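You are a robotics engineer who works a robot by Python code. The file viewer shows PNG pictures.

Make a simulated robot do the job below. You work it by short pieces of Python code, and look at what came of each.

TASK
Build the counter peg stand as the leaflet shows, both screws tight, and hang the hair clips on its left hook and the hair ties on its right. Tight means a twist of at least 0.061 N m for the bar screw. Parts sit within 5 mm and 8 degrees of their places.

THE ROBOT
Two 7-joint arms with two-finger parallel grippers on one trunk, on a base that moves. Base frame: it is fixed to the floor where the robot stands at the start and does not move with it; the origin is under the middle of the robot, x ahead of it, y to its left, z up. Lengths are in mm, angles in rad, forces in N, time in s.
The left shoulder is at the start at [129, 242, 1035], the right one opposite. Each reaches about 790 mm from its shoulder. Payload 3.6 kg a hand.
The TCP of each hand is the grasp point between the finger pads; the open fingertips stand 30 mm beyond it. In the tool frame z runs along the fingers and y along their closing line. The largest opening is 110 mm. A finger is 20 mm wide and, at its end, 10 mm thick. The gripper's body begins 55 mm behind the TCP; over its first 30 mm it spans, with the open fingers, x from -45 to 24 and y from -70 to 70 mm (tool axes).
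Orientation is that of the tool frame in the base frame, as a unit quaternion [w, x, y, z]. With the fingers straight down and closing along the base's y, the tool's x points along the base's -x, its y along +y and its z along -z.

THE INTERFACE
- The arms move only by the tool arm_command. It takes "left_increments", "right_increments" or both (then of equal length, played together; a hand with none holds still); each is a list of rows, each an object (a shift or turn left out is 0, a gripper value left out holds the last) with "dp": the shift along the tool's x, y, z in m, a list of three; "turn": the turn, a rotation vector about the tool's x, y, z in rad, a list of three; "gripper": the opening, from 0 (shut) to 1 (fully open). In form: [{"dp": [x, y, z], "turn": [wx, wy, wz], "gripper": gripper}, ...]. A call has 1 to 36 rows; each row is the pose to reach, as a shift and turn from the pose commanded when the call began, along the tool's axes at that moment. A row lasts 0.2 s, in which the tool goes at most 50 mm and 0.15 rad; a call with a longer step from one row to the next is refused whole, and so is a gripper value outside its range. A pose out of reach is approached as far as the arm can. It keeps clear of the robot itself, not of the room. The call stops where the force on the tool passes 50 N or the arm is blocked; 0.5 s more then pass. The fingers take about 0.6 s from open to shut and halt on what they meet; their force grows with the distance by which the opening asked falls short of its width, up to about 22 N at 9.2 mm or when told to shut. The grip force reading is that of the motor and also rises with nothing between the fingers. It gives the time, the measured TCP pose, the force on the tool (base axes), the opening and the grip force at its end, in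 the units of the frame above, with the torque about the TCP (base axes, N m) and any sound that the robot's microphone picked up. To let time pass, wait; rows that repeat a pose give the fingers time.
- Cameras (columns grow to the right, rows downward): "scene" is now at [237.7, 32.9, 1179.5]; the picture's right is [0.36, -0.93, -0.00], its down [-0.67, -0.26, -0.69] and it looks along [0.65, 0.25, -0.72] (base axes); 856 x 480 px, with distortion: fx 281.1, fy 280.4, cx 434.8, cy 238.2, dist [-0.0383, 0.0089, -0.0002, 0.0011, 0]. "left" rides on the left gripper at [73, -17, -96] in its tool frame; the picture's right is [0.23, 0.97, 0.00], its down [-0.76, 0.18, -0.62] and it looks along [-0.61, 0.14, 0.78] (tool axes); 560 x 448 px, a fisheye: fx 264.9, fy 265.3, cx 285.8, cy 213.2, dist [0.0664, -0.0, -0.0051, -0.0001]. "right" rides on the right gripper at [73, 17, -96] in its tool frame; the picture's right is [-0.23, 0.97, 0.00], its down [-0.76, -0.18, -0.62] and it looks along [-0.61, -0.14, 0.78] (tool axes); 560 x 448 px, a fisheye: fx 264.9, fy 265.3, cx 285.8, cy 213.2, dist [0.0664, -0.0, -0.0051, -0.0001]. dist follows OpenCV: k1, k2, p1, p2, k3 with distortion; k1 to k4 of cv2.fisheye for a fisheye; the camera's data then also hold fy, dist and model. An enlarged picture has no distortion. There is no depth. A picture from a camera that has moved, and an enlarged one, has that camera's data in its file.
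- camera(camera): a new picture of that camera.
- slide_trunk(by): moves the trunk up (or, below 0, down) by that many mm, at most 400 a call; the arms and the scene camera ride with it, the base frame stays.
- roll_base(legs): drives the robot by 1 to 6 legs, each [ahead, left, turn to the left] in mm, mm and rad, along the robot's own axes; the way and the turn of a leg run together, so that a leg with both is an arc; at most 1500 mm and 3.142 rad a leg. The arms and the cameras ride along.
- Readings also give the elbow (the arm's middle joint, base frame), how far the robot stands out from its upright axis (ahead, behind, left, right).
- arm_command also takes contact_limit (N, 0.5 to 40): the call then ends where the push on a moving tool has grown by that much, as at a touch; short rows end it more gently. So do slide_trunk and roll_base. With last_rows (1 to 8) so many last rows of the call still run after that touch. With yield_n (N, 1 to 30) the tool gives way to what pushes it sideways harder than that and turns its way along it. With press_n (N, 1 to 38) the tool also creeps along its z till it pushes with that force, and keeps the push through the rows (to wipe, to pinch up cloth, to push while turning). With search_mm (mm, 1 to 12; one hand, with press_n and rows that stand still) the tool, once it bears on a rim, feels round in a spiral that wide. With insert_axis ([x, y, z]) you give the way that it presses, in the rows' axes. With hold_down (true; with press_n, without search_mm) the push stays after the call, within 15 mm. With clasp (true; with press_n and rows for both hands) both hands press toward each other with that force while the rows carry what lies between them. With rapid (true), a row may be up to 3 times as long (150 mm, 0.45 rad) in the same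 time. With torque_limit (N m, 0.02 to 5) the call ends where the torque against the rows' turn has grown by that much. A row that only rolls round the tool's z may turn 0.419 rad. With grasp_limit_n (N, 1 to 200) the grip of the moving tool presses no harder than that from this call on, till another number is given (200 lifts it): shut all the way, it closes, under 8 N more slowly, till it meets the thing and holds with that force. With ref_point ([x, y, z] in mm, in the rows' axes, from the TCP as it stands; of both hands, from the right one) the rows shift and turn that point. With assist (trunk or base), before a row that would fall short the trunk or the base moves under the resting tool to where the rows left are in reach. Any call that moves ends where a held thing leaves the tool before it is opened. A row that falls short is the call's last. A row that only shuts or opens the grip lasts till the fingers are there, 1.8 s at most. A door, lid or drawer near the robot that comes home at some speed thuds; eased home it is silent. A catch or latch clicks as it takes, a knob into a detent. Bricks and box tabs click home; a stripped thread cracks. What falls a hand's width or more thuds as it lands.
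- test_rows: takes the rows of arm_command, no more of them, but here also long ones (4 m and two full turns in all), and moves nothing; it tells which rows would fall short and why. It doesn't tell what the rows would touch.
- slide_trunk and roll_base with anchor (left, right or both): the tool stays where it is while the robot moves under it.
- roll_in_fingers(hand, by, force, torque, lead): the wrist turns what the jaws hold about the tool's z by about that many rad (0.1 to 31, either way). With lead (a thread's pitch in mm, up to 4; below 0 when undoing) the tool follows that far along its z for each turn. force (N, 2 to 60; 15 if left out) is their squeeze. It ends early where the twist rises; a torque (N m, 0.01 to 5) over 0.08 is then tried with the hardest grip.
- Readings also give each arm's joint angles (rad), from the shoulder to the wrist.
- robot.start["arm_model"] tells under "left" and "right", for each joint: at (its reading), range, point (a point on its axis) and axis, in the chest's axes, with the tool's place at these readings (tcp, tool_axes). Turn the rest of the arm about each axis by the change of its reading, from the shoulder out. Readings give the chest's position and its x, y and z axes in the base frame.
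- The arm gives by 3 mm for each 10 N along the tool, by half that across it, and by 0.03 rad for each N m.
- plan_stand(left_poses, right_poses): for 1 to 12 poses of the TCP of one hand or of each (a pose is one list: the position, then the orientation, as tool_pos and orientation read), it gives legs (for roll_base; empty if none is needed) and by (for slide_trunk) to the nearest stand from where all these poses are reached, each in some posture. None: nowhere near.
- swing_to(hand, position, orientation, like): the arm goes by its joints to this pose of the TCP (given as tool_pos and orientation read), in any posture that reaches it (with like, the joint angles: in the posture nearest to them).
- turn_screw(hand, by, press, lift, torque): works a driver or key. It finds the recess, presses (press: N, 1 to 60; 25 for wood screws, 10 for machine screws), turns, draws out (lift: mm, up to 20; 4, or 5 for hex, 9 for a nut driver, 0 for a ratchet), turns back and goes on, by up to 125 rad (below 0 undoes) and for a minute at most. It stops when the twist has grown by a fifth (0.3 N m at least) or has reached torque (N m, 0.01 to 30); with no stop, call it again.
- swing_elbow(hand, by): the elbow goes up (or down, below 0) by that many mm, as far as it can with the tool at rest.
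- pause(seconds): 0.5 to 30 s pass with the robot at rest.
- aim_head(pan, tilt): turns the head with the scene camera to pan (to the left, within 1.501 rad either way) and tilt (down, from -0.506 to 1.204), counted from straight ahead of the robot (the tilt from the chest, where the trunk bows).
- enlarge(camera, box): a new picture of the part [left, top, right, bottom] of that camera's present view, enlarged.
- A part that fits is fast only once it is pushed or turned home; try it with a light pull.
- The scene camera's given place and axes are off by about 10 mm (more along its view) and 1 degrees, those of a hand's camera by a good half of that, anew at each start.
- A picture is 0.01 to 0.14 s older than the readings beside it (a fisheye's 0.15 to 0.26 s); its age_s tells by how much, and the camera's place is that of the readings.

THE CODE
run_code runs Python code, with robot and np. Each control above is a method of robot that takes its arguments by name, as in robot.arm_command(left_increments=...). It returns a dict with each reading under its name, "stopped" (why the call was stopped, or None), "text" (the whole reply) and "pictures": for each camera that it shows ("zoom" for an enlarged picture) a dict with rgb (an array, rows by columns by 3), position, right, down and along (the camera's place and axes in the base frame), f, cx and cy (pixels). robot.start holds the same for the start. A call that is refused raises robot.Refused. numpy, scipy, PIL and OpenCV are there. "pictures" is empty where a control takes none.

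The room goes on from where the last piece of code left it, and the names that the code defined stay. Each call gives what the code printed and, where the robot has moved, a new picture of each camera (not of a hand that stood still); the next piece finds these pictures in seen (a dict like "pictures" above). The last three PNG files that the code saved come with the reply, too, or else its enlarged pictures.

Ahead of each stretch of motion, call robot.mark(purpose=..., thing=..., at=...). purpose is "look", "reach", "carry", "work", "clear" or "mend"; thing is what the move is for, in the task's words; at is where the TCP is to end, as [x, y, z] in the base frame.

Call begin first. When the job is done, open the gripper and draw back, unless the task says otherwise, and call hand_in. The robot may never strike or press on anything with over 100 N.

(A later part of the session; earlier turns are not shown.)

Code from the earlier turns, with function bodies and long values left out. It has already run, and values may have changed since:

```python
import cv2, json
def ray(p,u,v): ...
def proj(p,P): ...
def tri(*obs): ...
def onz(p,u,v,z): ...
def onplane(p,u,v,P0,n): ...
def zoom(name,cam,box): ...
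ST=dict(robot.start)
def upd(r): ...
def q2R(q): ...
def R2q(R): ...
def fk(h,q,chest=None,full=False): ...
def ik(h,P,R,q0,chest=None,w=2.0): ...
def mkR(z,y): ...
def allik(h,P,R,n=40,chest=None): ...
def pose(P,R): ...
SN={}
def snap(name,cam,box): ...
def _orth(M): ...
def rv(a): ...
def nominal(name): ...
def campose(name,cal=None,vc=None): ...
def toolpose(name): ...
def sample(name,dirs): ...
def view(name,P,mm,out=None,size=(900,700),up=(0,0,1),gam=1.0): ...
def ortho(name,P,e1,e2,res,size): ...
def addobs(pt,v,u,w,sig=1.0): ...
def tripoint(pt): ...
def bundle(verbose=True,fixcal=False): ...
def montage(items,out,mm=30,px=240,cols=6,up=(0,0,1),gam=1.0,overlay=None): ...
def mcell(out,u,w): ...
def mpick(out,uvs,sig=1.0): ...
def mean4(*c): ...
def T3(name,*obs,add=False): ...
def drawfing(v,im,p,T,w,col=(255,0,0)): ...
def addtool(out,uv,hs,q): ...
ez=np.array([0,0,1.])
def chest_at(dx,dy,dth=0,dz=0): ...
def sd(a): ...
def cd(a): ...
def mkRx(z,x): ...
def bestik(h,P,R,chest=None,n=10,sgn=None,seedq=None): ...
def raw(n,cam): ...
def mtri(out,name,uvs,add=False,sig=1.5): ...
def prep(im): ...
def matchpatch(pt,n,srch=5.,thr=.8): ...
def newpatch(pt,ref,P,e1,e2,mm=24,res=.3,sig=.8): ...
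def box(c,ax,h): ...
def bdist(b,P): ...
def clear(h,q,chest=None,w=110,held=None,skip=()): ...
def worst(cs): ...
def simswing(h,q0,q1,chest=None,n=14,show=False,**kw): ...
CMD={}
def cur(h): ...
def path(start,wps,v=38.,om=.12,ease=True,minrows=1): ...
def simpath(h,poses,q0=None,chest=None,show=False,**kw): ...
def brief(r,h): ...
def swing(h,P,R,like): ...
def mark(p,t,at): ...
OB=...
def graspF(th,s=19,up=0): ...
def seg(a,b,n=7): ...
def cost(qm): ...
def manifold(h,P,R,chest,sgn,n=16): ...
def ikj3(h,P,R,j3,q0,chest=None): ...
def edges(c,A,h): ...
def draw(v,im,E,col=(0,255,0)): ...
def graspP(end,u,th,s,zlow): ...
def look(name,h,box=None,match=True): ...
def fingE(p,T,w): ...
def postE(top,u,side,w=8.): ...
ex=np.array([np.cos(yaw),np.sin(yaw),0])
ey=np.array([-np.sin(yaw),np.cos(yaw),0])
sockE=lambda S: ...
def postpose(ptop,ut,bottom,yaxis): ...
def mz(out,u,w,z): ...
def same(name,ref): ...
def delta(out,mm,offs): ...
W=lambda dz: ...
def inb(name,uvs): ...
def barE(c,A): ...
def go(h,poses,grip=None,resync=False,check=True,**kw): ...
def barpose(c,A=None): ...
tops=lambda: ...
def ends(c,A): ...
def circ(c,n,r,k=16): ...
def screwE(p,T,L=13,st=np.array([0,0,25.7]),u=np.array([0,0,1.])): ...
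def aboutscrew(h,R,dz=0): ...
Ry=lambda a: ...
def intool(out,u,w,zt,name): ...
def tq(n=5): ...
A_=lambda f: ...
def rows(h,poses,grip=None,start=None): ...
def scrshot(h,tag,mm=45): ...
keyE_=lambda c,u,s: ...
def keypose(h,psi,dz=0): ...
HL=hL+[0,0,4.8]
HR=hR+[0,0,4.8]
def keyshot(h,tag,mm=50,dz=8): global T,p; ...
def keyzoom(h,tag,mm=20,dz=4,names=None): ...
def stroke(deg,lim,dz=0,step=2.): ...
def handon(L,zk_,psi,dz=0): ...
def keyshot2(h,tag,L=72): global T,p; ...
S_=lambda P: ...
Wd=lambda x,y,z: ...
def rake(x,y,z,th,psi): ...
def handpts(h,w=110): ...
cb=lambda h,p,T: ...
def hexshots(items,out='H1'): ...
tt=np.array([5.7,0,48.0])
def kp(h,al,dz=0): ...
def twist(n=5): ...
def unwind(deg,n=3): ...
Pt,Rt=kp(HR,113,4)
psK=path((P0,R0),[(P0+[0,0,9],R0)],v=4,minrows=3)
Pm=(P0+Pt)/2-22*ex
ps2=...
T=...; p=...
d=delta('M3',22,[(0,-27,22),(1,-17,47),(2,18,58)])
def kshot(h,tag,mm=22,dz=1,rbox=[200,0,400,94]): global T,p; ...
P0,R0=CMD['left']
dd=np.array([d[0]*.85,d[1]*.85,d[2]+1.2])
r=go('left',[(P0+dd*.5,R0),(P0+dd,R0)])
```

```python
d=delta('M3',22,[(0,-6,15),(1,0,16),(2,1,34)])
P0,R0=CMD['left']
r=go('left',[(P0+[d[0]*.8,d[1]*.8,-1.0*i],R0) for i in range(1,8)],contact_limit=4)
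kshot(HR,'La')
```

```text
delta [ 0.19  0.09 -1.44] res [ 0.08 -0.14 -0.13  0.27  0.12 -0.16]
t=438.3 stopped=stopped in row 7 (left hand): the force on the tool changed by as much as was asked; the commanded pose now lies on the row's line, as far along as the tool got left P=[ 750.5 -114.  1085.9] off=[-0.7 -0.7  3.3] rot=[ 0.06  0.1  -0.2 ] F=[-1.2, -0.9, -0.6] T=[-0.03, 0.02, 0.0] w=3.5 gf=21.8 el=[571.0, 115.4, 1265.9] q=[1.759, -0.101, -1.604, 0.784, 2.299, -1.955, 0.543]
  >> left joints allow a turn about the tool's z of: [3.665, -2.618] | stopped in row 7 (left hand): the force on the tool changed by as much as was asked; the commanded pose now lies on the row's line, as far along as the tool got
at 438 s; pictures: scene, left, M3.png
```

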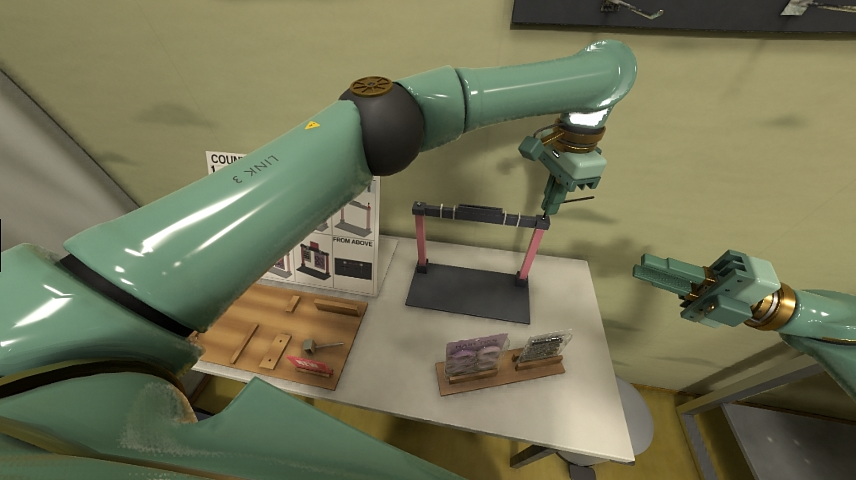

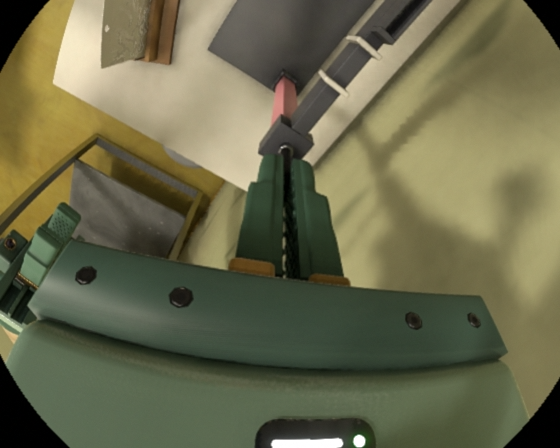

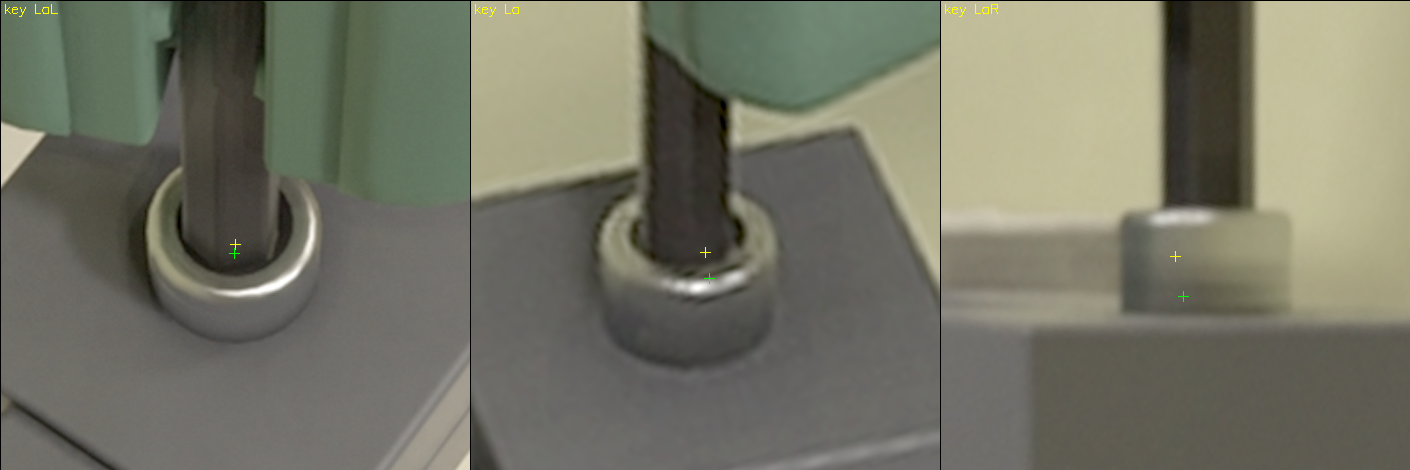

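```python
r=stroke(22,.2,-1.2,2.)
kshot(HR,'Lb')
```

```text
t=441.6 stopped=None left P=[ 748.4 -113.7 1085.5] off=[0.  0.9 0.8] rot=[-0.02  0.18  0.44] F=[-0.2, -1.6, 2.5] T=[-0.11, 0.07, 0.13] w=3.5 gf=21.6 el=[571.1, 115.2, 1258.0] q=[1.728, -0.098, -1.531, 0.796, 2.251, -2.002, 0.202]
  >> left joints allow a turn about the tool's z of: [3.316, -3.142]
turned [ -0.1   0.2 -21.6] twist about screw [0.128, 0.128, 0.089, 0.129] F [0.17, -2.25, 3.13]
at 443 s; pictures: scene, left, M3.png
```

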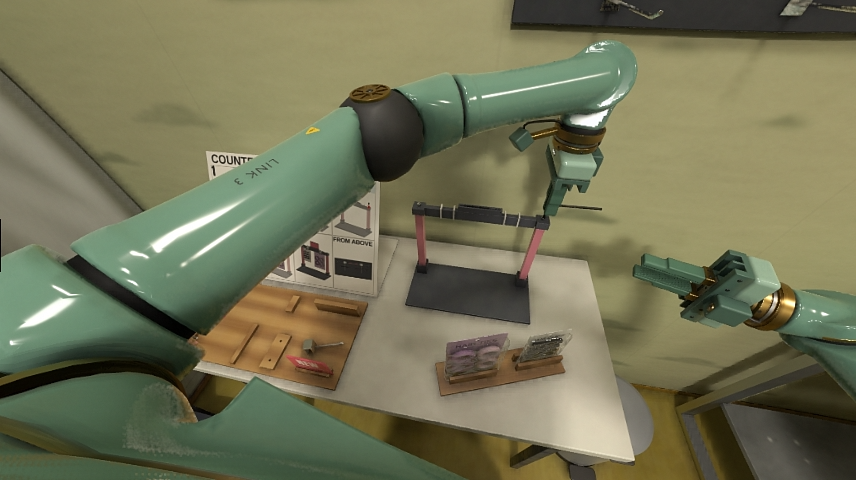

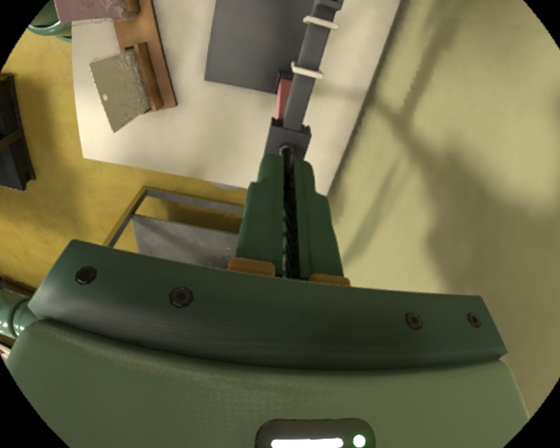

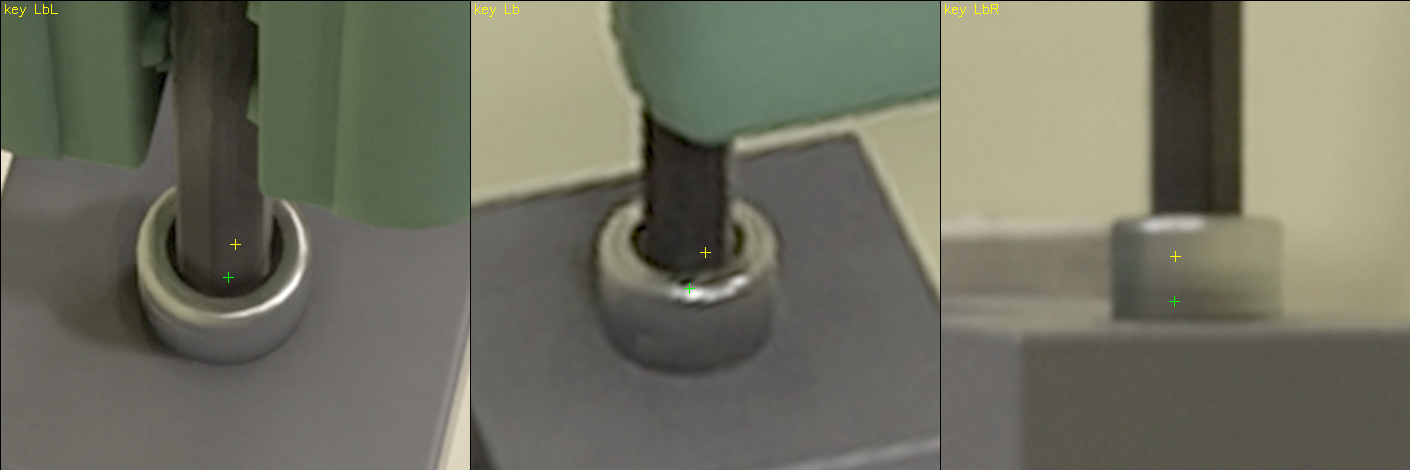

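```python
mark('clear','right screw',CMD['left'][0]+[0,0,8])
r=unwind(12)
twist(2)
for k in ['Hc','Pho','Rho','Pl','Rl','Rl2','crt','cw','KEY0','Pp','Rp','Pv']:
    print(k,np.round(globals()[k],2) if not isinstance(globals()[k],(tuple,dict,list)) else globals()[k])
print(ST['right_joint angles'],ST['left_joint angles'])
print({k:[np.round(x,0).tolist() if np.ndim(x)==1 else '' for x in v] for k,v in OB.items()})
```

```text
t=444.1 stopped=None left P=[ 751.4 -113.8 1083.5] off=[ 1.8  0.6 -1.2] rot=[ 0.02 -0.15 -0.24] F=[-0.6, -2.4, 2.4] T=[-0.05, 0.03, 0.03] w=3.5 gf=22.1 el=[572.5, 116.8, 1258.1] q=[1.74, -0.098, -1.559, 0.794, 2.265, -1.983, 0.393]
  >> left joints allow a turn about the tool's z of: [3.491, -2.793]
twist [0.028 0.017] mean 0.023 F [0.22, -2.37, 3.42]
Hc [ 615.  -10. 1078.]
Pho [ 549.29  -43.19 1078.  ]
Rho [[ 1.    0.   -0.07]
 [ 0.07  0.    1.  ]
 [ 0.   -1.    0.  ]]
Pl [ 609.43  -12.28 1089.81]
Rl [[ 1.    0.07 -0.  ]
 [ 0.07 -1.   -0.  ]
 [ 0.    0.   -1.  ]]
Rl2 [[ 1.    0.08 -0.  ]
 [ 0.08 -1.   -0.  ]
 [ 0.    0.   -1.  ]]
crt [68.   0.  28.2]
cw [ 614.91  -11.02 1076.81]
KEY0 (array([459.386, 105.882, 821.6  ]), array([0.904, 0.428, 0.   ]))
Pp [649.46  54.15 856.7 ]
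Rp [[ 0.33  0.94 -0.  ]
 [ 0.94 -0.33 -0.  ]
 [ 0.    0.   -1.  ]]
Pv [ 640. -270. 1062.]
[0.593, 0.843, -0.546, 1.593, -1.028, 1.309, -0.284] [1.74, -0.096, -1.559, 0.796, 2.264, -1.979, 0.391]
{'table': [[630.0, 180.0, 720.0], '', [215.0, 480.0, 100.0]], 'leaf': [[685.0, 426.0, 953.0], '', [2.0, 210.0, 149.0]], 'wall': [[957.0, 15.0, 1000.0], '', [100.0, 1500.0, 1000.0]], 'shelf': [[-200.0, 830.0, 510.0], '', [550.0, 212.0, 512.0]], 'ties': [[516.0, -28.0, 892.0], '', [10.0, 54.0, 76.0]], 'clips': [[566.0, -147.0, 880.0], '', [10.0, 42.0, 64.0]], 'sign': [[440.0, 264.0, 855.0], '', [2.0, 38.0, 30.0]], 'blk': [[571.0, 285.0, 842.0], '', [6.0, 42.0, 17.0]], 'bar': [[739.0, 11.0, 1025.0], '', [7.0, 132.0, 13.0]], 'hook1': [[477.0, 293.0, 839.0], '', [12.0, 12.0, 14.0]], 'tray': [[490.0, 415.0, 822.0], '', [95.0, 200.0, 4.0]], 'sockL': [[731.0, 131.0, 838.0], '', [12.0, 12.0, 19.0]], 'sockR': [[749.0, -108.0, 838.0], '', [12.0, 12.0, 19.0]], 'postR': [[749.0, -109.0, 927.0], '', [8.0, 8.0, 100.0]], 'scr': [[453.0, 361.0, 837.0], '', [26.0, 6.0, 10.0]], 'postL': [[731.0, 130.0, 927.0], '', [8.0, 8.0, 100.0]], 'whook': [[765.0, -126.0, 1352.0], '', [90.0, 5.0, 6.0]], 'board': [[866.0, -290.0, 1500.0], '', [10.0, 300.0, 180.0]], 'plate': [[699.0, 8.0, 824.0], '', [66.0, 137.0, 3.0]], 'chan': [[739.0, 11.0, 1040.0], '', [5.0, 42.0, 7.0]], 'endL': [[730.0, 130.0, 1029.0], '', [12.0, 12.0, 11.0]], 'endR': [[748.0, -109.0, 1029.0], '', [12.0, 12.0, 11.0]]}
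at 445 s; pictures: scene, left
```

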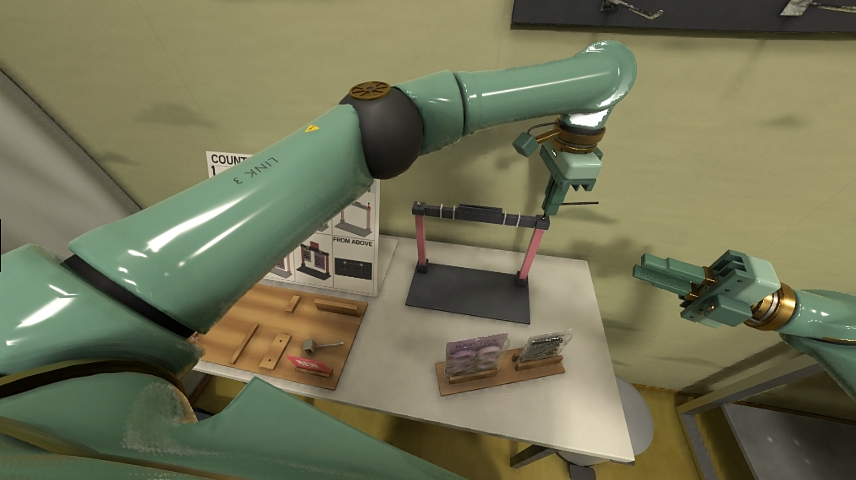

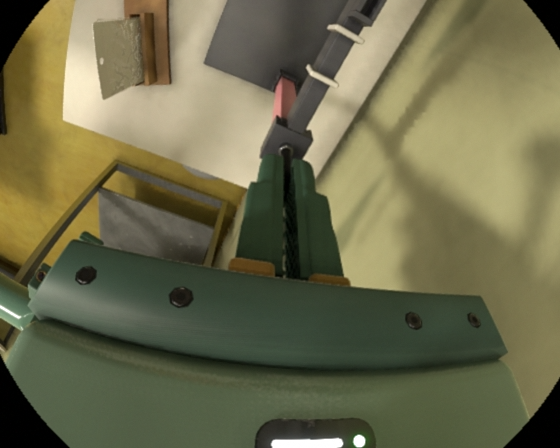

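```python
def go2(psL,psR,gL=None,gR=None,test=False,**kw):
    n=max(len(psL),len(psR))
    psL=list(psL)+[psL[-1]]*(n-len(psL));psR=list(psR)+[psR[-1]]*(n-len(psR))
    def pad(g): return (list(g)+[g[-1]]*(n-len(g))) if isinstance(g,(list,tuple,np.ndarray)) else g
    a=dict(left_increments=rows('left',psL,pad(gL)),right_increments=rows('right',psR,pad(gR)))
    t=robot.test_rows(**a)['text']
    if test: print(t);return
    if t.count('every row is in reach')<1 or 'short' in t: raise RuntimeError(t)
    r=robot.arm_command(**a,**kw);CMD['left']=psL[-1];CMD['right']=psR[-1];brief(r,'left');brief(r,'right')
    if r['stopped'] or 'out of reach' in r['text']: CMD['left']=cur('left');CMD['right']=cur('right')
    return r
Hc=np.array([565.,20,1095]);uH=np.array([1.,0,0]);ckt=np.array([5.7,0,14])
RlH=mkRx(-ez,-uH);PlH=Hc-RlH@ckt
RrH=mkRx(np.array([0,1.,0]),uH);PrH=Hc+55*uH-27*RrH[:,2]
P0,R0=CMD['left'];R0b=rv([0,0,np.radians(2)])@R0
psK=path((P0,R0),[(P0+[0,-.6,2],R0b),(P0+[0,-.6,9],R0b)],v=4,minrows=3)
psL=path(psK[-1],[(P0+[-40,12,11],rv([0,0,.2])@R0),(np.array([635,-55,1102.]),rv([0,0,.75])@R0),(PlH,RlH)],v=30)
CMD['right']=cur('right')
psR=path(CMD['right'],[(PrH-45*RrH[:,2],RrH)],v=25,minrows=len(psL)+2)
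print(len(psK),len(psL),len(psR))
print(simpath('left',psK+psL,w=3.5));print(simpath('right',psR,w=24))
for a,b in zip(psK+psL,[CMD['right']]*(len(psK)+3)+psR): print(a[0].round(0),(a[0]+a[1]@[5.7-92.6,0,14]).round(0),b[0].round(0))
go2(psK+psL,[CMD['right']]*(len(psK)+3)+psR+path(psR[-1],[(PrH,RrH)]),None,24,test=True)
```

```text
5 13 15
sim 18 rows err 0.0 margin 0.29 {'upper': (196, 'wall', 9), 'fore': (8, 'whook', 4), 'wrist': (13, 'whook', 4), 'body': (43, 'wall', 1), 'fing': (16, 'endR', 0)}
[ 2.153  0.489 -1.893  2.07   2.369 -1.556  2.044]
sim 15 rows err 0.0 margin 0.75 {'upper': (177, 'table', 14), 'fore': (108, 'clips', 14), 'wrist': (92, 'endR', 14), 'body': (48, 'endR', 14), 'fing': (96, 'endR', 6)}
[ 0.798  0.484 -0.839  1.753 -1.255  1.005  0.115]
[ 750. -115. 1086.] [ 776. -197. 1071.] [ 639. -270. 1062.]
[ 750. -115. 1088.] [ 778. -197. 1074.] [ 639. -270. 1062.]
[ 750. -115. 1091.] [ 778. -197. 1076.] [ 639. -270. 1062.]
[ 750. -115. 1093.] [ 778. -197. 1079.] [ 639. -270. 1062.]
[ 750. -115. 1094.] [ 778. -197. 1080.] [ 639. -270. 1062.]
[ 740. -112. 1094.] [ 771. -193. 1080.] [ 639. -270. 1062.]
[ 720. -106. 1095.] [ 758. -185. 1081.] [ 639. -270. 1062.]
[ 699.  -98. 1096.] [ 745. -171. 1082.] [ 639. -270. 1062.]
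[ 682.  -89. 1098.] [ 736. -157. 1084.] [ 639. -264. 1063.]
[ 668.  -80. 1099.] [ 729. -142. 1085.] [ 638. -252. 1064.]
[ 654.  -70. 1100.] [ 722. -125. 1086.] [ 636. -235. 1067.]
[ 641.  -60. 1101.] [ 714. -106. 1087.] [ 635. -219. 1070.]
[ 626.  -47. 1103.] [ 704.  -86. 1089.] [ 633. -202. 1072.]
[ 612.  -33. 1104.] [ 694.  -63. 1090.] [ 632. -186. 1075.]
[ 599.  -18. 1106.] [ 683.  -38. 1092.] [ 630. -169. 1077.]
[ 585.   -0. 1107.] [ 671.  -11. 1093.] [ 629. -153. 1080.]
[ 575.   13. 1108.] [ 662.   10. 1094.] [ 627. -136. 1082.]
[ 571.   20. 1109.] [ 658.   20. 1095.] [ 626. -120. 1085.]
every row is in reach
at 445 s; pictures: scene
```

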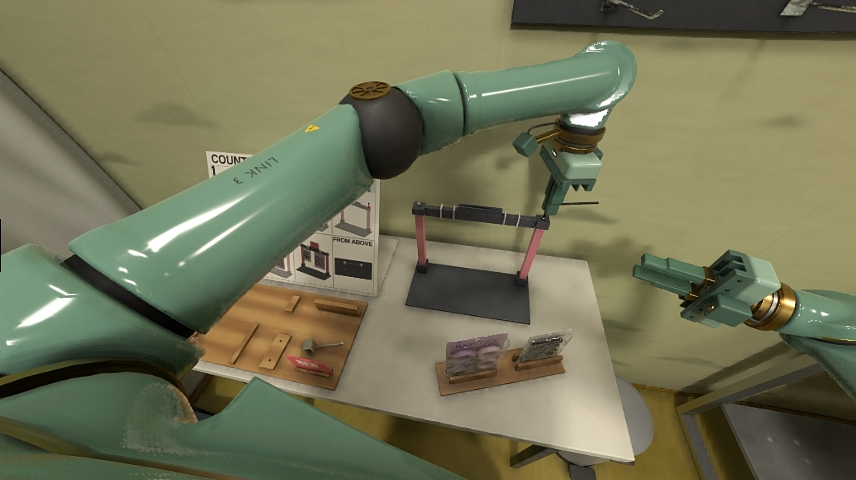

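```python
psR=path(CMD['right'],[(PrH-14*RrH[:,2],RrH)],v=26,minrows=len(psL)+2)
r=go('left',psK)
if abs(r['left_wrist_force'][2])<2.5:
    mark('carry','hex key',PlH)
    r=go2(psL,[CMD['right']]*2+psR,None,22)
    look('HaL','left',[200,100,380,280],False);look('HaR','right',[180,60,400,230],False);snap('Ha','scene',[330,130,620,330])
    p,T=toolpose('HaL');pr,Tr=toolpose('HaR');c=p+T@ckt
    def ov(v,im):
        draw(v,im,keyE_(c,-T[:,0],T[:,2]))
    montage([('key',n,c+[40,0,-5]) for n in('HaL','Ha','HaR')],'M3',mm=130,px=480,cols=3,gam=.6,overlay=ov)
    print(Tr.T@(c-pr))
```

```text
t=446.2 stopped=None left P=[ 750.6 -114.4 1093. ] off=[ 1.   0.6 -0.7] rot=[-0.17 -0.02  0.15] F=[0.7, 0.0, -0.4] T=[-0.01, 0.02, 0.0] w=3.5 gf=22.2 el=[571.0, 111.9, 1264.4] q=[1.754, -0.105, -1.559, 0.782, 2.285, -1.995, 0.431]
  >> left joints allow a turn about the tool's z of: [3.665, -2.793]
t=450.1 stopped=None left P=[ 571.3   21.3 1107.5] off=[ 0.6  1.3 -1.5] rot=[-0.11  0.34 -0.11] F=[0.2, 0.4, -0.3] T=[0.0, 0.01, 0.0] w=3.5 gf=21.4 el=[548.1, 301.0, 1363.1] q=[2.157, 0.489, -1.897, 2.072, 2.37, -1.55, 2.04]
  >> left joints allow a turn about the tool's z of: [5.934, -1.745] | right joints allow a turn about the tool's z of: [4.538, -3.142]
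t=450.1 stopped=None right P=[ 619.6  -19.8 1096.5] off=[-0.4  1.2  1.5] rot=[ 0.16 -0.08 -0.08] F=[-0.1, -0.6, 0.1] T=[0.02, 0.0, 0.04] w=22.4 gf=0.1 el=[409.8, -399.8, 1030.6] q=[0.822, 0.421, -0.888, 1.745, -1.285, 0.932, 0.169]
  >> left joints allow a turn about the tool's z of: [5.934, -1.745] | right joints allow a turn about the tool's z of: [4.538, -3.142]
[-55.709   3.296  40.48 ]
at 450 s; pictures: scene, right, left, M3.png
```

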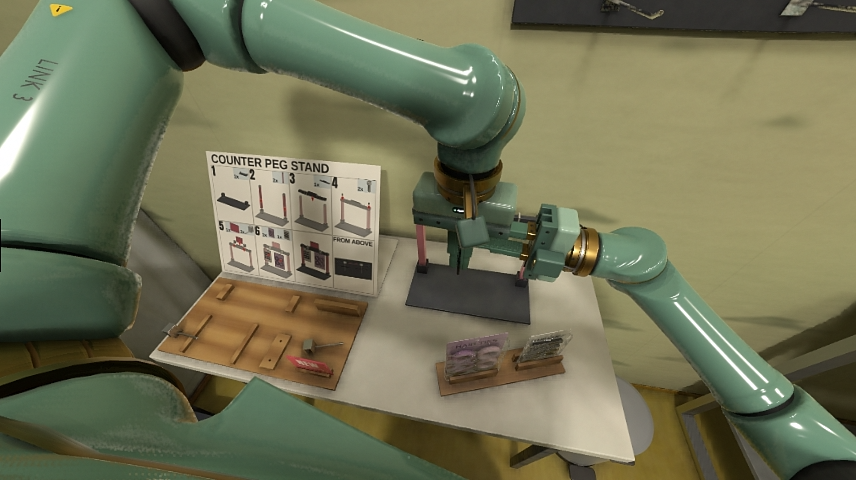

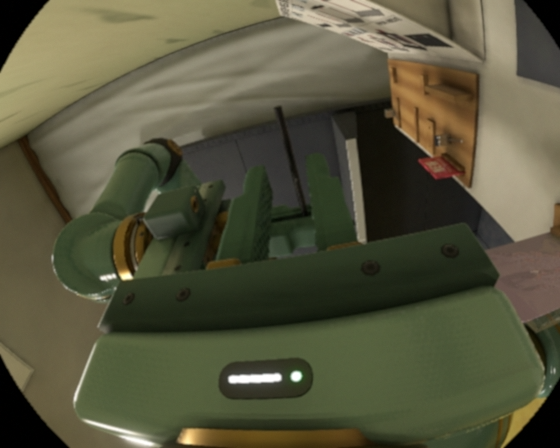

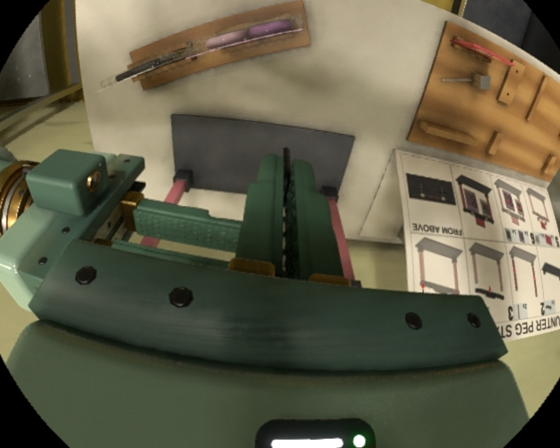

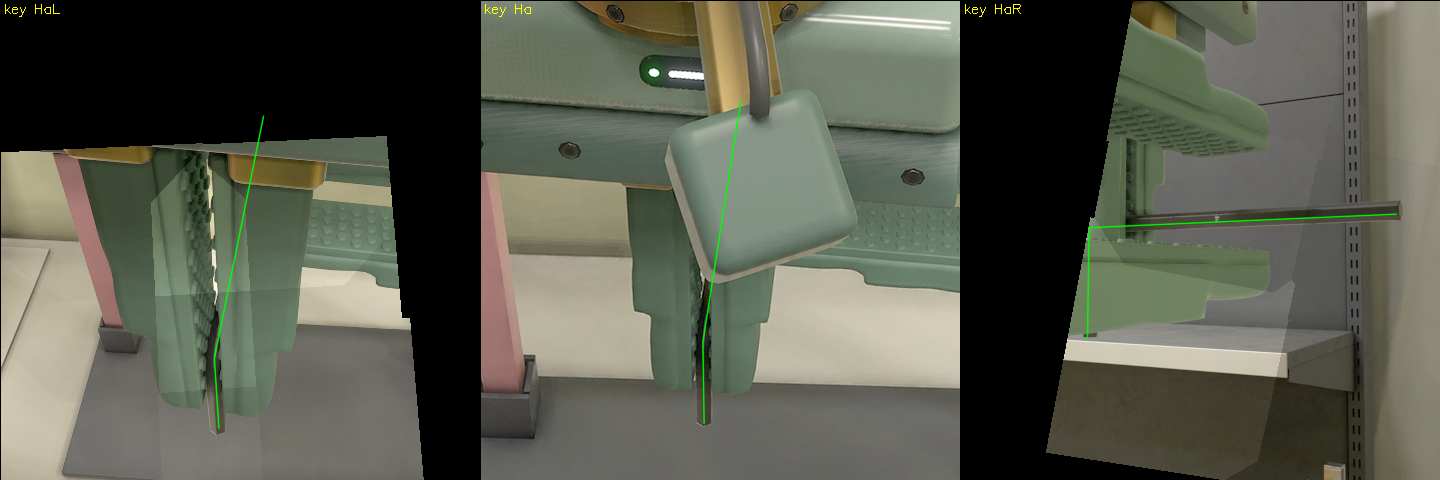

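```python
look('TaL','left',[400,0,560,200],False);look('TaR','right',[380,50,500,190],False);snap('Ta','scene',[150,270,380,400]);look('CaL','left',[80,0,320,100],False)
CMD['right']=toolpose('HaR');P0,R0=CMD['right']
Pg=P0+R0@[0,2.5,13.6]
mark('reach','hex key',Pg)
r=go('right',path((P0,R0),[(Pg,R0)],minrows=3))
look('HbL','left',[200,100,380,280],False);look('HbR','right',[180,60,400,230],False);snap('Hb','scene',[400,180,545,300])
p,T=toolpose('HbL');pr,Tr=toolpose('HbR');c=p+T@ckt
def ov(v,im):
    draw(v,im,keyE_(c,-T[:,0],T[:,2]))
    draw(v,im,[(pr+Tr@[-10,s*11,30],pr+Tr@[10,s*11,30]) for s in(-1,1)],(255,255,0))
montage([('key',n,c+[50,0,0]) for n in('HbL','Hb','HbR')],'M3',mm=90,px=480,cols=3,gam=.6,overlay=ov)
print(Tr.T@(c-pr))
```

```text
t=451.1 stopped=None right P=[ 621.1   -5.9 1092.8] off=[ 0.9  0.2 -1.6] rot=[-0.02 -0.05 -0.1 ] F=[-0.5, -1.2, 0.3] T=[0.0, -0.03, 0.0] w=22.4 gf=0.1 el=[413.4, -389.8, 1029.8] q=[0.826, 0.389, -0.908, 1.728, -1.3, 0.909, 0.18]
  >> right joints allow a turn about the tool's z of: [4.538, -3.142]
[-55.889  -0.211  26.034]
at 451 s; pictures: scene, right, M3.png
```

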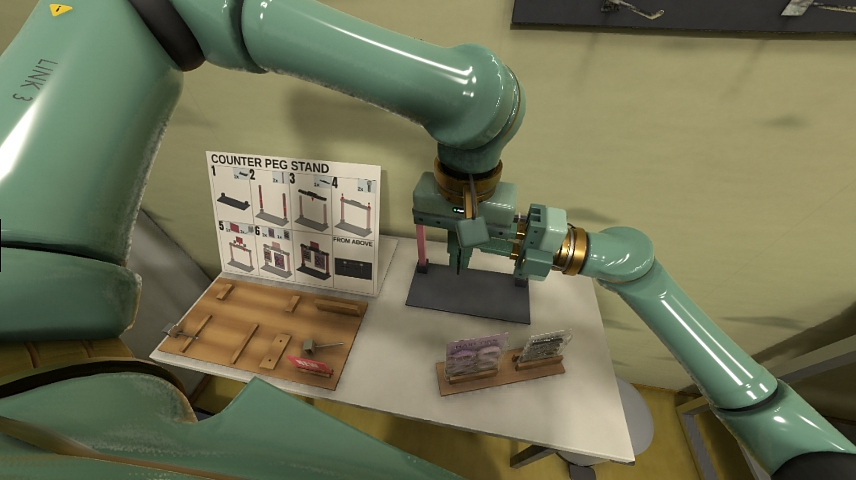

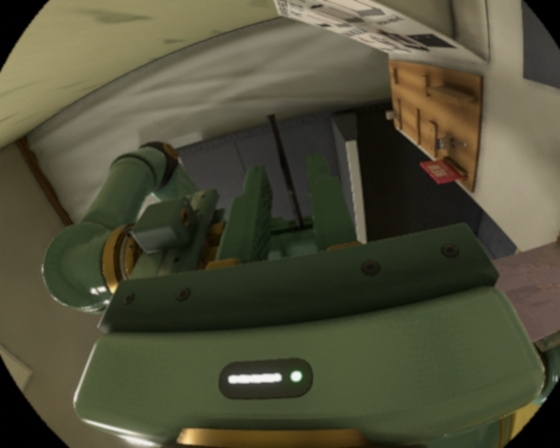

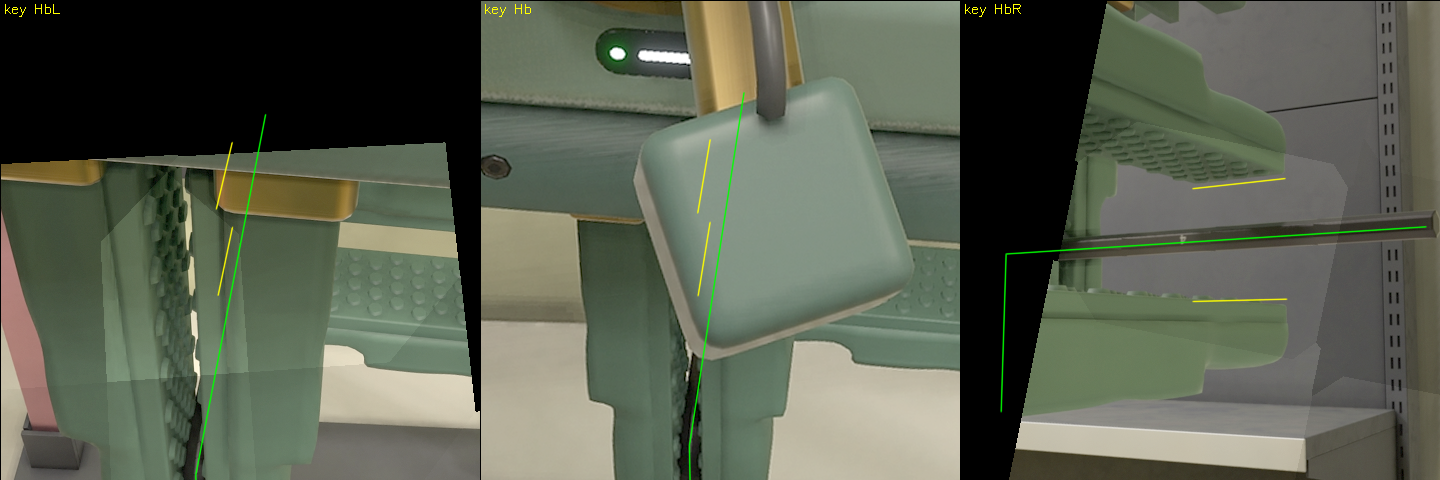

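```python
r=go('right',[CMD['right']],grip=0)
print(r['left_wrist_force'],r['right_wrist_force'])
look('HcR','right',[200,80,360,250],False)
pr,Tr=toolpose('HcR')
montage([('key','HcR',pr+Tr@[0,0,26])],'M3',mm=70,px=700,cols=1,gam=.6,up=Tr[:,0],overlay=lambda v,im:draw(v,im,[(pr+Tr@[-10,s*2,30],pr+Tr@[10,s*2,30]) for s in(-1,1)],(255,255,0)))
```

```text
t=451.7 stopped=None right P=[ 620.8   -6.6 1093.3] off=[ 0.6 -0.5 -1.1] rot=[-0.18 -0.13 -0.02] F=[0.6, 0.0, 0.2] T=[0.03, 0.01, -0.03] w=3.6 gf=21.9 el=[417.8, -391.8, 1030.7] q=[0.833, 0.394, -0.913, 1.735, -1.306, 0.906, 0.194]
  >> right joints allow a turn about the tool's z of: [4.538, -3.142]
[0.0, -0.1, 0.1] [0.6, 0.0, 0.2]
at 452 s; pictures: scene, right, M3.png
```

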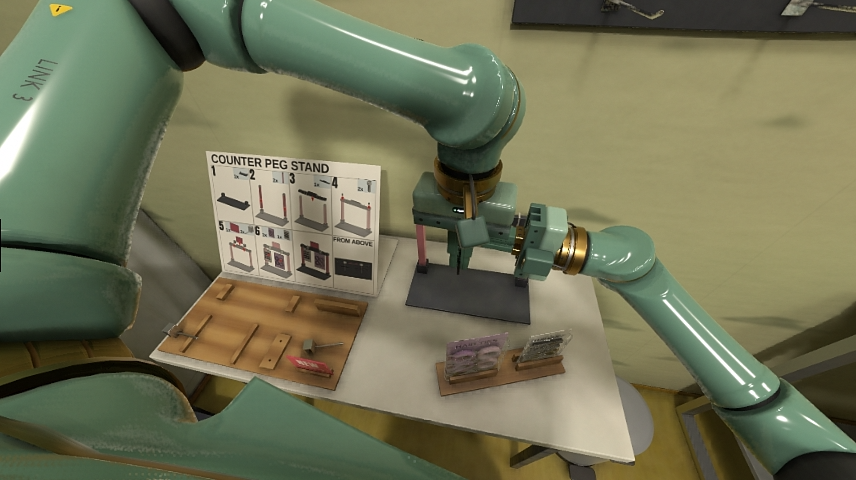

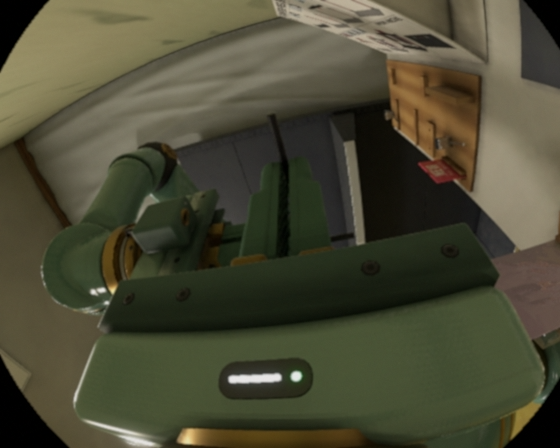

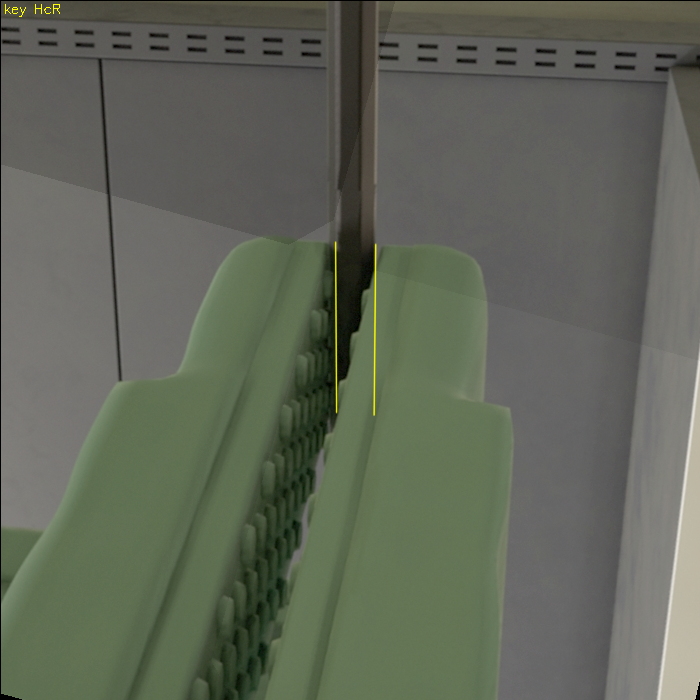

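```python
print({k:(v['cam'],len(v['tiles'])) for k,v in SN.items()})
h2=np.array([430,590,845.]);h1=np.array([483,275,842.])
montage([('h2',n,h2) for n in('Ta','B','AL','BL','D','ZL','Z','R3')],'M1',mm=120,px=360,cols=4,gam=.7)
montage([('h1',n,h1) for n in('Ta','TaL','TaR','B','AL','BL','DL','ZL')],'M2',mm=120,px=360,cols=4,gam=.7)
snap('Lf','scene',[200,140,390,300])
view('Lf',np.array([660,440,900.]),440,'V',size=(1400,800))
```

```text
{'A': ('scene', 25), 'AL': ('left', 15), 'AR': ('right', 15), 'B': ('scene', 35), 'BL': ('left', 36), 'BR': ('right', 30), 'B2': ('right', 15), 'CR': ('right', 12), 'C': ('scene', 12), 'CL': ('left', 15), 'D': ('scene', 30), 'DL': ('left', 24), 'DR': ('right', 12), 'EL': ('left', 24), 'FL': ('left', 24), 'GL': ('left', 24), 'G': ('scene', 9), 'H': ('scene', 6), 'HL': ('left', 9), 'HR': ('right', 8), 'I': ('scene', 15), 'IR': ('right', 8), 'JL': ('left', 24), 'J': ('scene', 12), 'J2': ('scene', 6), 'KL': ('left', 24), 'L': ('scene', 9), 'LL': ('left', 9), 'LR': ('right', 8), 'I2': ('scene', 6), 'ML': ('left', 30), 'M': ('scene', 4), 'MR': ('right', 8), 'ML2': ('left', 6), 'NL': ('left', 24), 'OL': ('left', 24), 'P': ('scene', 6), 'PL': ('left', 9), 'PR': ('right', 6), 'Q': ('scene', 18), 'QR': ('right', 6), 'Q2': ('scene', 12), 'RL': ('left', 24), 'R': ('scene', 12), 'RR': ('right', 6), 'R2': ('scene', 6), 'SL': ('left', 9), 'S': ('scene', 1), 'TL': ('left', 9), 'T': ('scene', 1), 'TR': ('right', 6), 'UL': ('left', 9), 'U': ('scene', 4), 'UR': ('right', 4), 'VL': ('left', 9), 'V': ('scene', 4), 'VR': ('right', 4), 'WL': ('left', 9), 'W': ('scene', 4), 'WR': ('right', 4), 'XL': ('left', 9), 'X': ('scene', 4), 'XR': ('right', 4), 'YL': ('left', 9), 'Y': ('scene', 4), 'YR': ('right', 4), 'RL2': ('left', 24), 'R3': ('scene', 16), 'RR3': ('right',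 6), 'KL2': ('left', 24), 'K2': ('scene', 12), 'KR2': ('right', 6), 'KL3': ('left', 12), 'K3': ('scene', 1), 'KaL': ('left', 6), 'Ka': ('scene', 4), 'KaR': ('right', 4), 'KbL': ('left', 6), 'Kb': ('scene', 4), 'KbR': ('right', 4), 'KcL': ('left', 6), 'Kc': ('scene', 4), 'KcR': ('right', 4), 'KdL': ('left', 12), 'Kd': ('scene', 4), 'KdR': ('right', 4), 'KdL2': ('left', 6), 'KeL': ('left', 9), 'Ke': ('scene', 4), 'KeR': ('right', 4), 'Kf': ('scene', 4), 'KfL': ('left', 4), 'KfR': ('right', 4), 'KgL': ('left', 12), 'KgR': ('right', 4), 'KhL': ('left', 12), 'KhR': ('right', 4), 'Kh': ('scene', 4), 'KiL': ('left', 12), 'Ki': ('scene', 4), 'PR0': ('right', 1), 'ZL': ('left', 28), 'Z': ('scene', 16), 'KjR': ('right', 12), 'Kj': ('scene', 4), 'KkR': ('right', 12), 'PL0': ('left', 1), 'KlL': ('left', 9), 'KlR': ('right', 12), 'Kl': ('scene', 4), 'KmL': ('left', 9), 'KmR': ('right', 12), 'Km': ('scene', 4), 'Kn': ('scene', 2), 'KnR': ('right', 9), 'KnL': ('left', 9), 'KoL': ('left', 1), 'Ko': ('scene', 2), 'KoR': ('right', 1), 'KpL': ('left', 1), 'Kp': ('scene', 2), 'KpR': ('right', 1), 'KqL': ('left', 1), 'Kq': ('scene', 2), 'KqR': ('right', 1), 'KrL': ('left', 1), 'Kr': ('scene', 2), 'KrR': ('right', 1), 'KsL': ('left', 1), 'Ks': ('scene', 2), 'KsR': ('right', 1), 'KtL': ('left', 1), 'Kt': ('scene', 2), 'KtR': ('right', 1), 'KuL': ('left', 1), 'Ku': ('scene', 2), 'KuR': ('right', 1), 'KvL': ('left', 1), 'Kv': ('scene', 2), 'KvR': ('right', 1), 'KwL': ('left', 1), 'Kw': ('scene', 2), 'KwR': ('right', 1), 'Kx': ('scene', 2), 'KyL': ('left', 1), 'Ky': ('scene', 2), 'KyR': ('right', 3), 'KzL': ('left', 1), 'Kz': ('scene', 2), 'KzR': ('right', 3), 'LaL': ('left', 1), 'La': ('scene', 2), 'LaR': ('right', 3), 'LbL': ('left', 1), 'Lb': ('scene', 2), 'LbR': ('right', 3), 'HaL': ('left',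 9), 'HaR': ('right', 6), 'Ha': ('scene', 9), 'TaL': ('left', 6), 'TaR': ('right', 4), 'Ta': ('scene', 4), 'CaL': ('left', 6), 'HbL': ('left', 9), 'HbR': ('right', 6), 'Hb': ('scene', 4), 'HcR': ('right', 4)}
at 452 s; pictures: M1.png, M2.png, V.png
```

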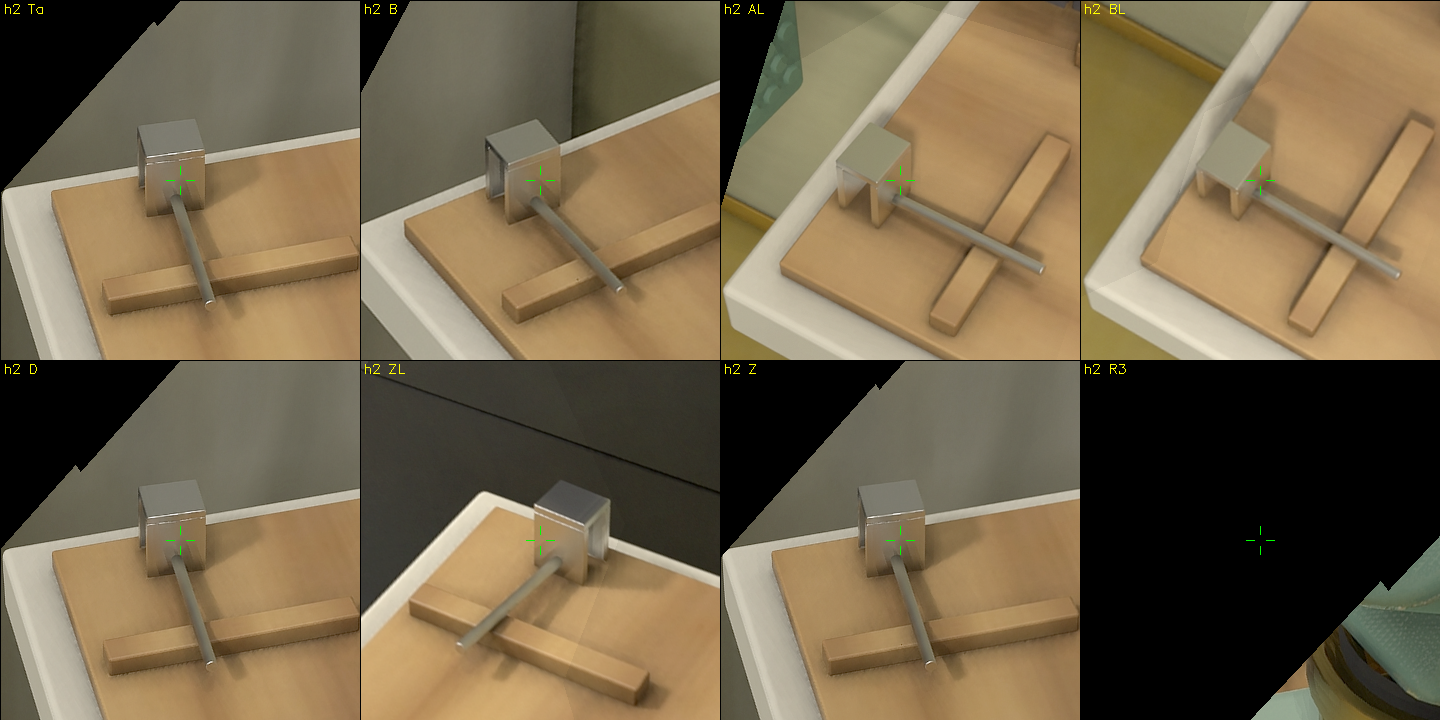

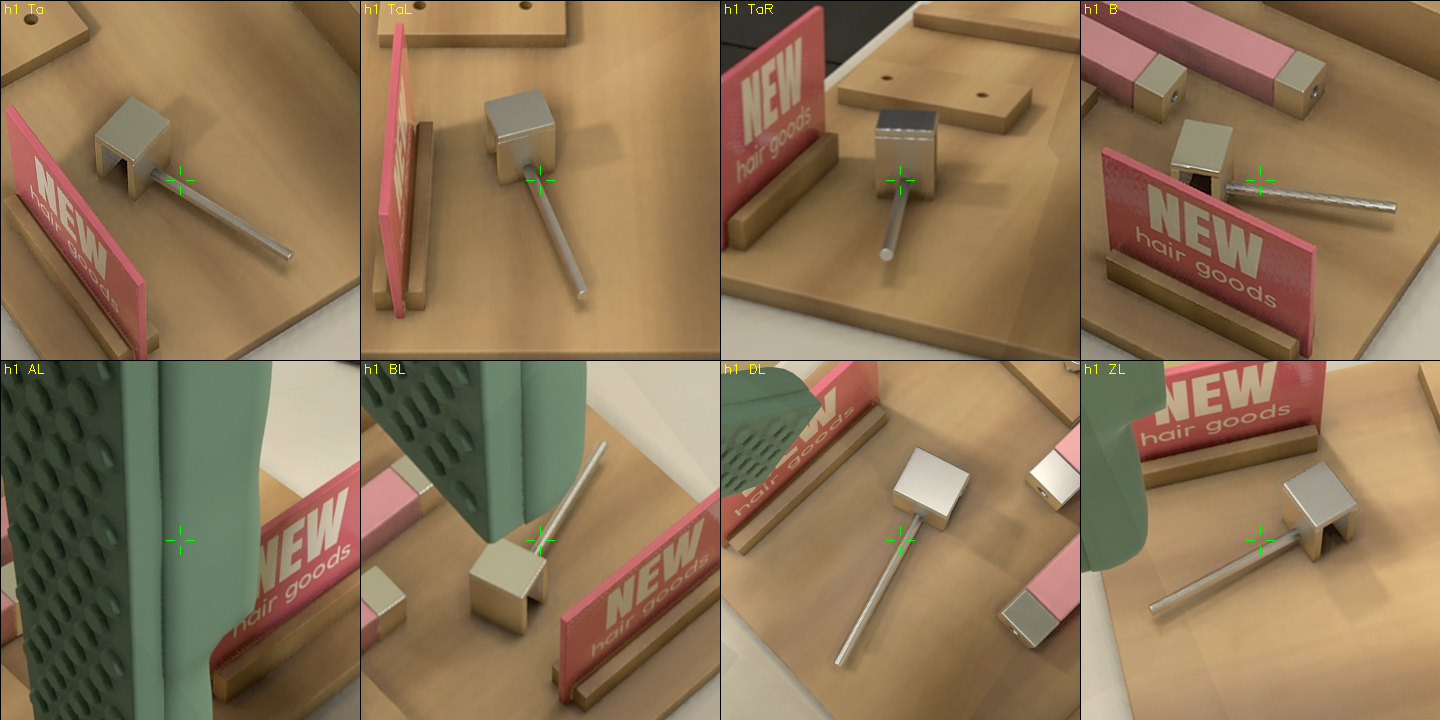

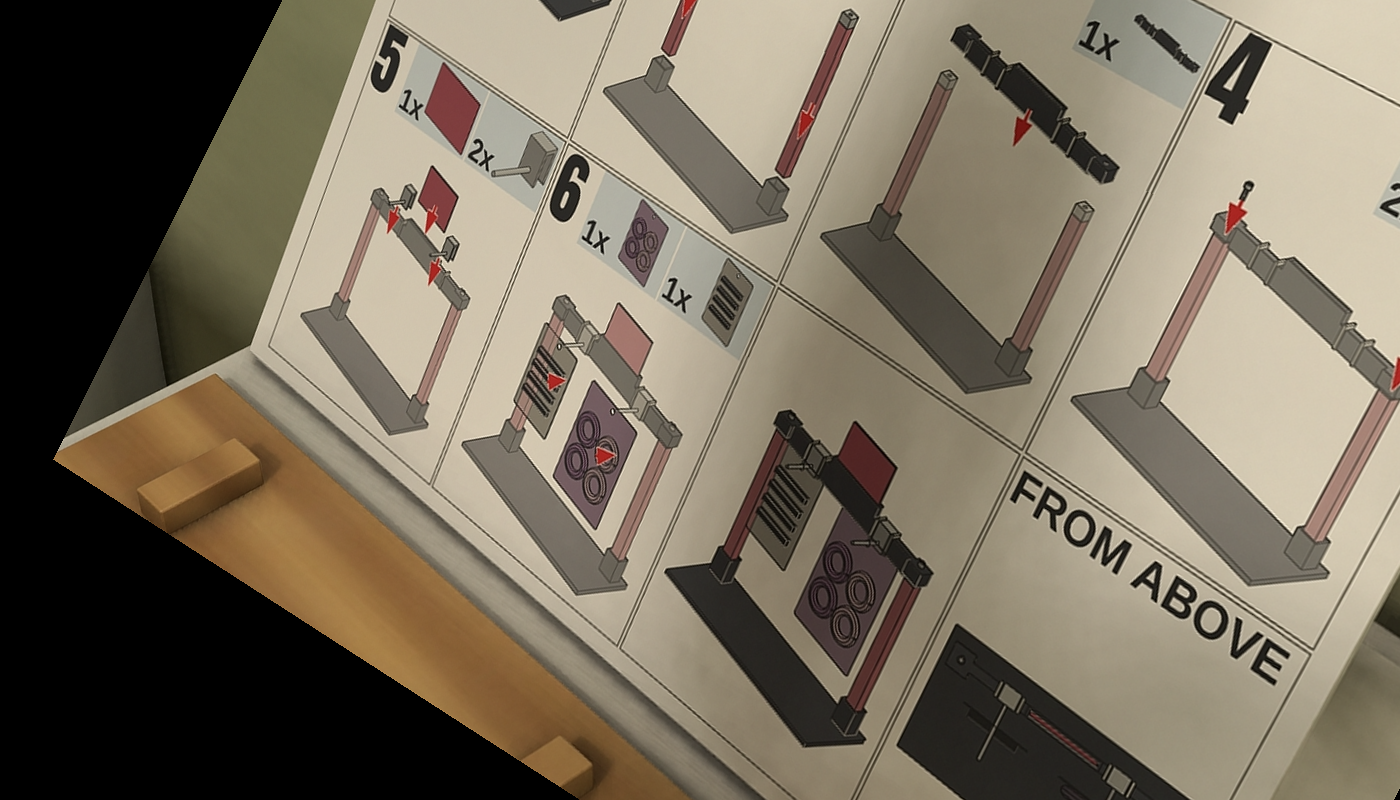

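```python
h2=np.array([428,598,846.]);h1=np.array([477,293,843.])
montage([('h2',n,h2) for n in('Ta','B','AL','ZL')]+[('h1',n,h1) for n in('Ta','TaL','BL','ZL')],'M1',mm=45,px=360,cols=4,gam=.7)
montage([('h1',n,h1) for n in('TaR','B','DL','A')]+[('h2',n,h2) for n in('BL','A','FL','DL')],'M2',mm=45,px=360,cols=4,gam=.7)
```

```text
at 452 s; pictures: M1.png, M2.png
```

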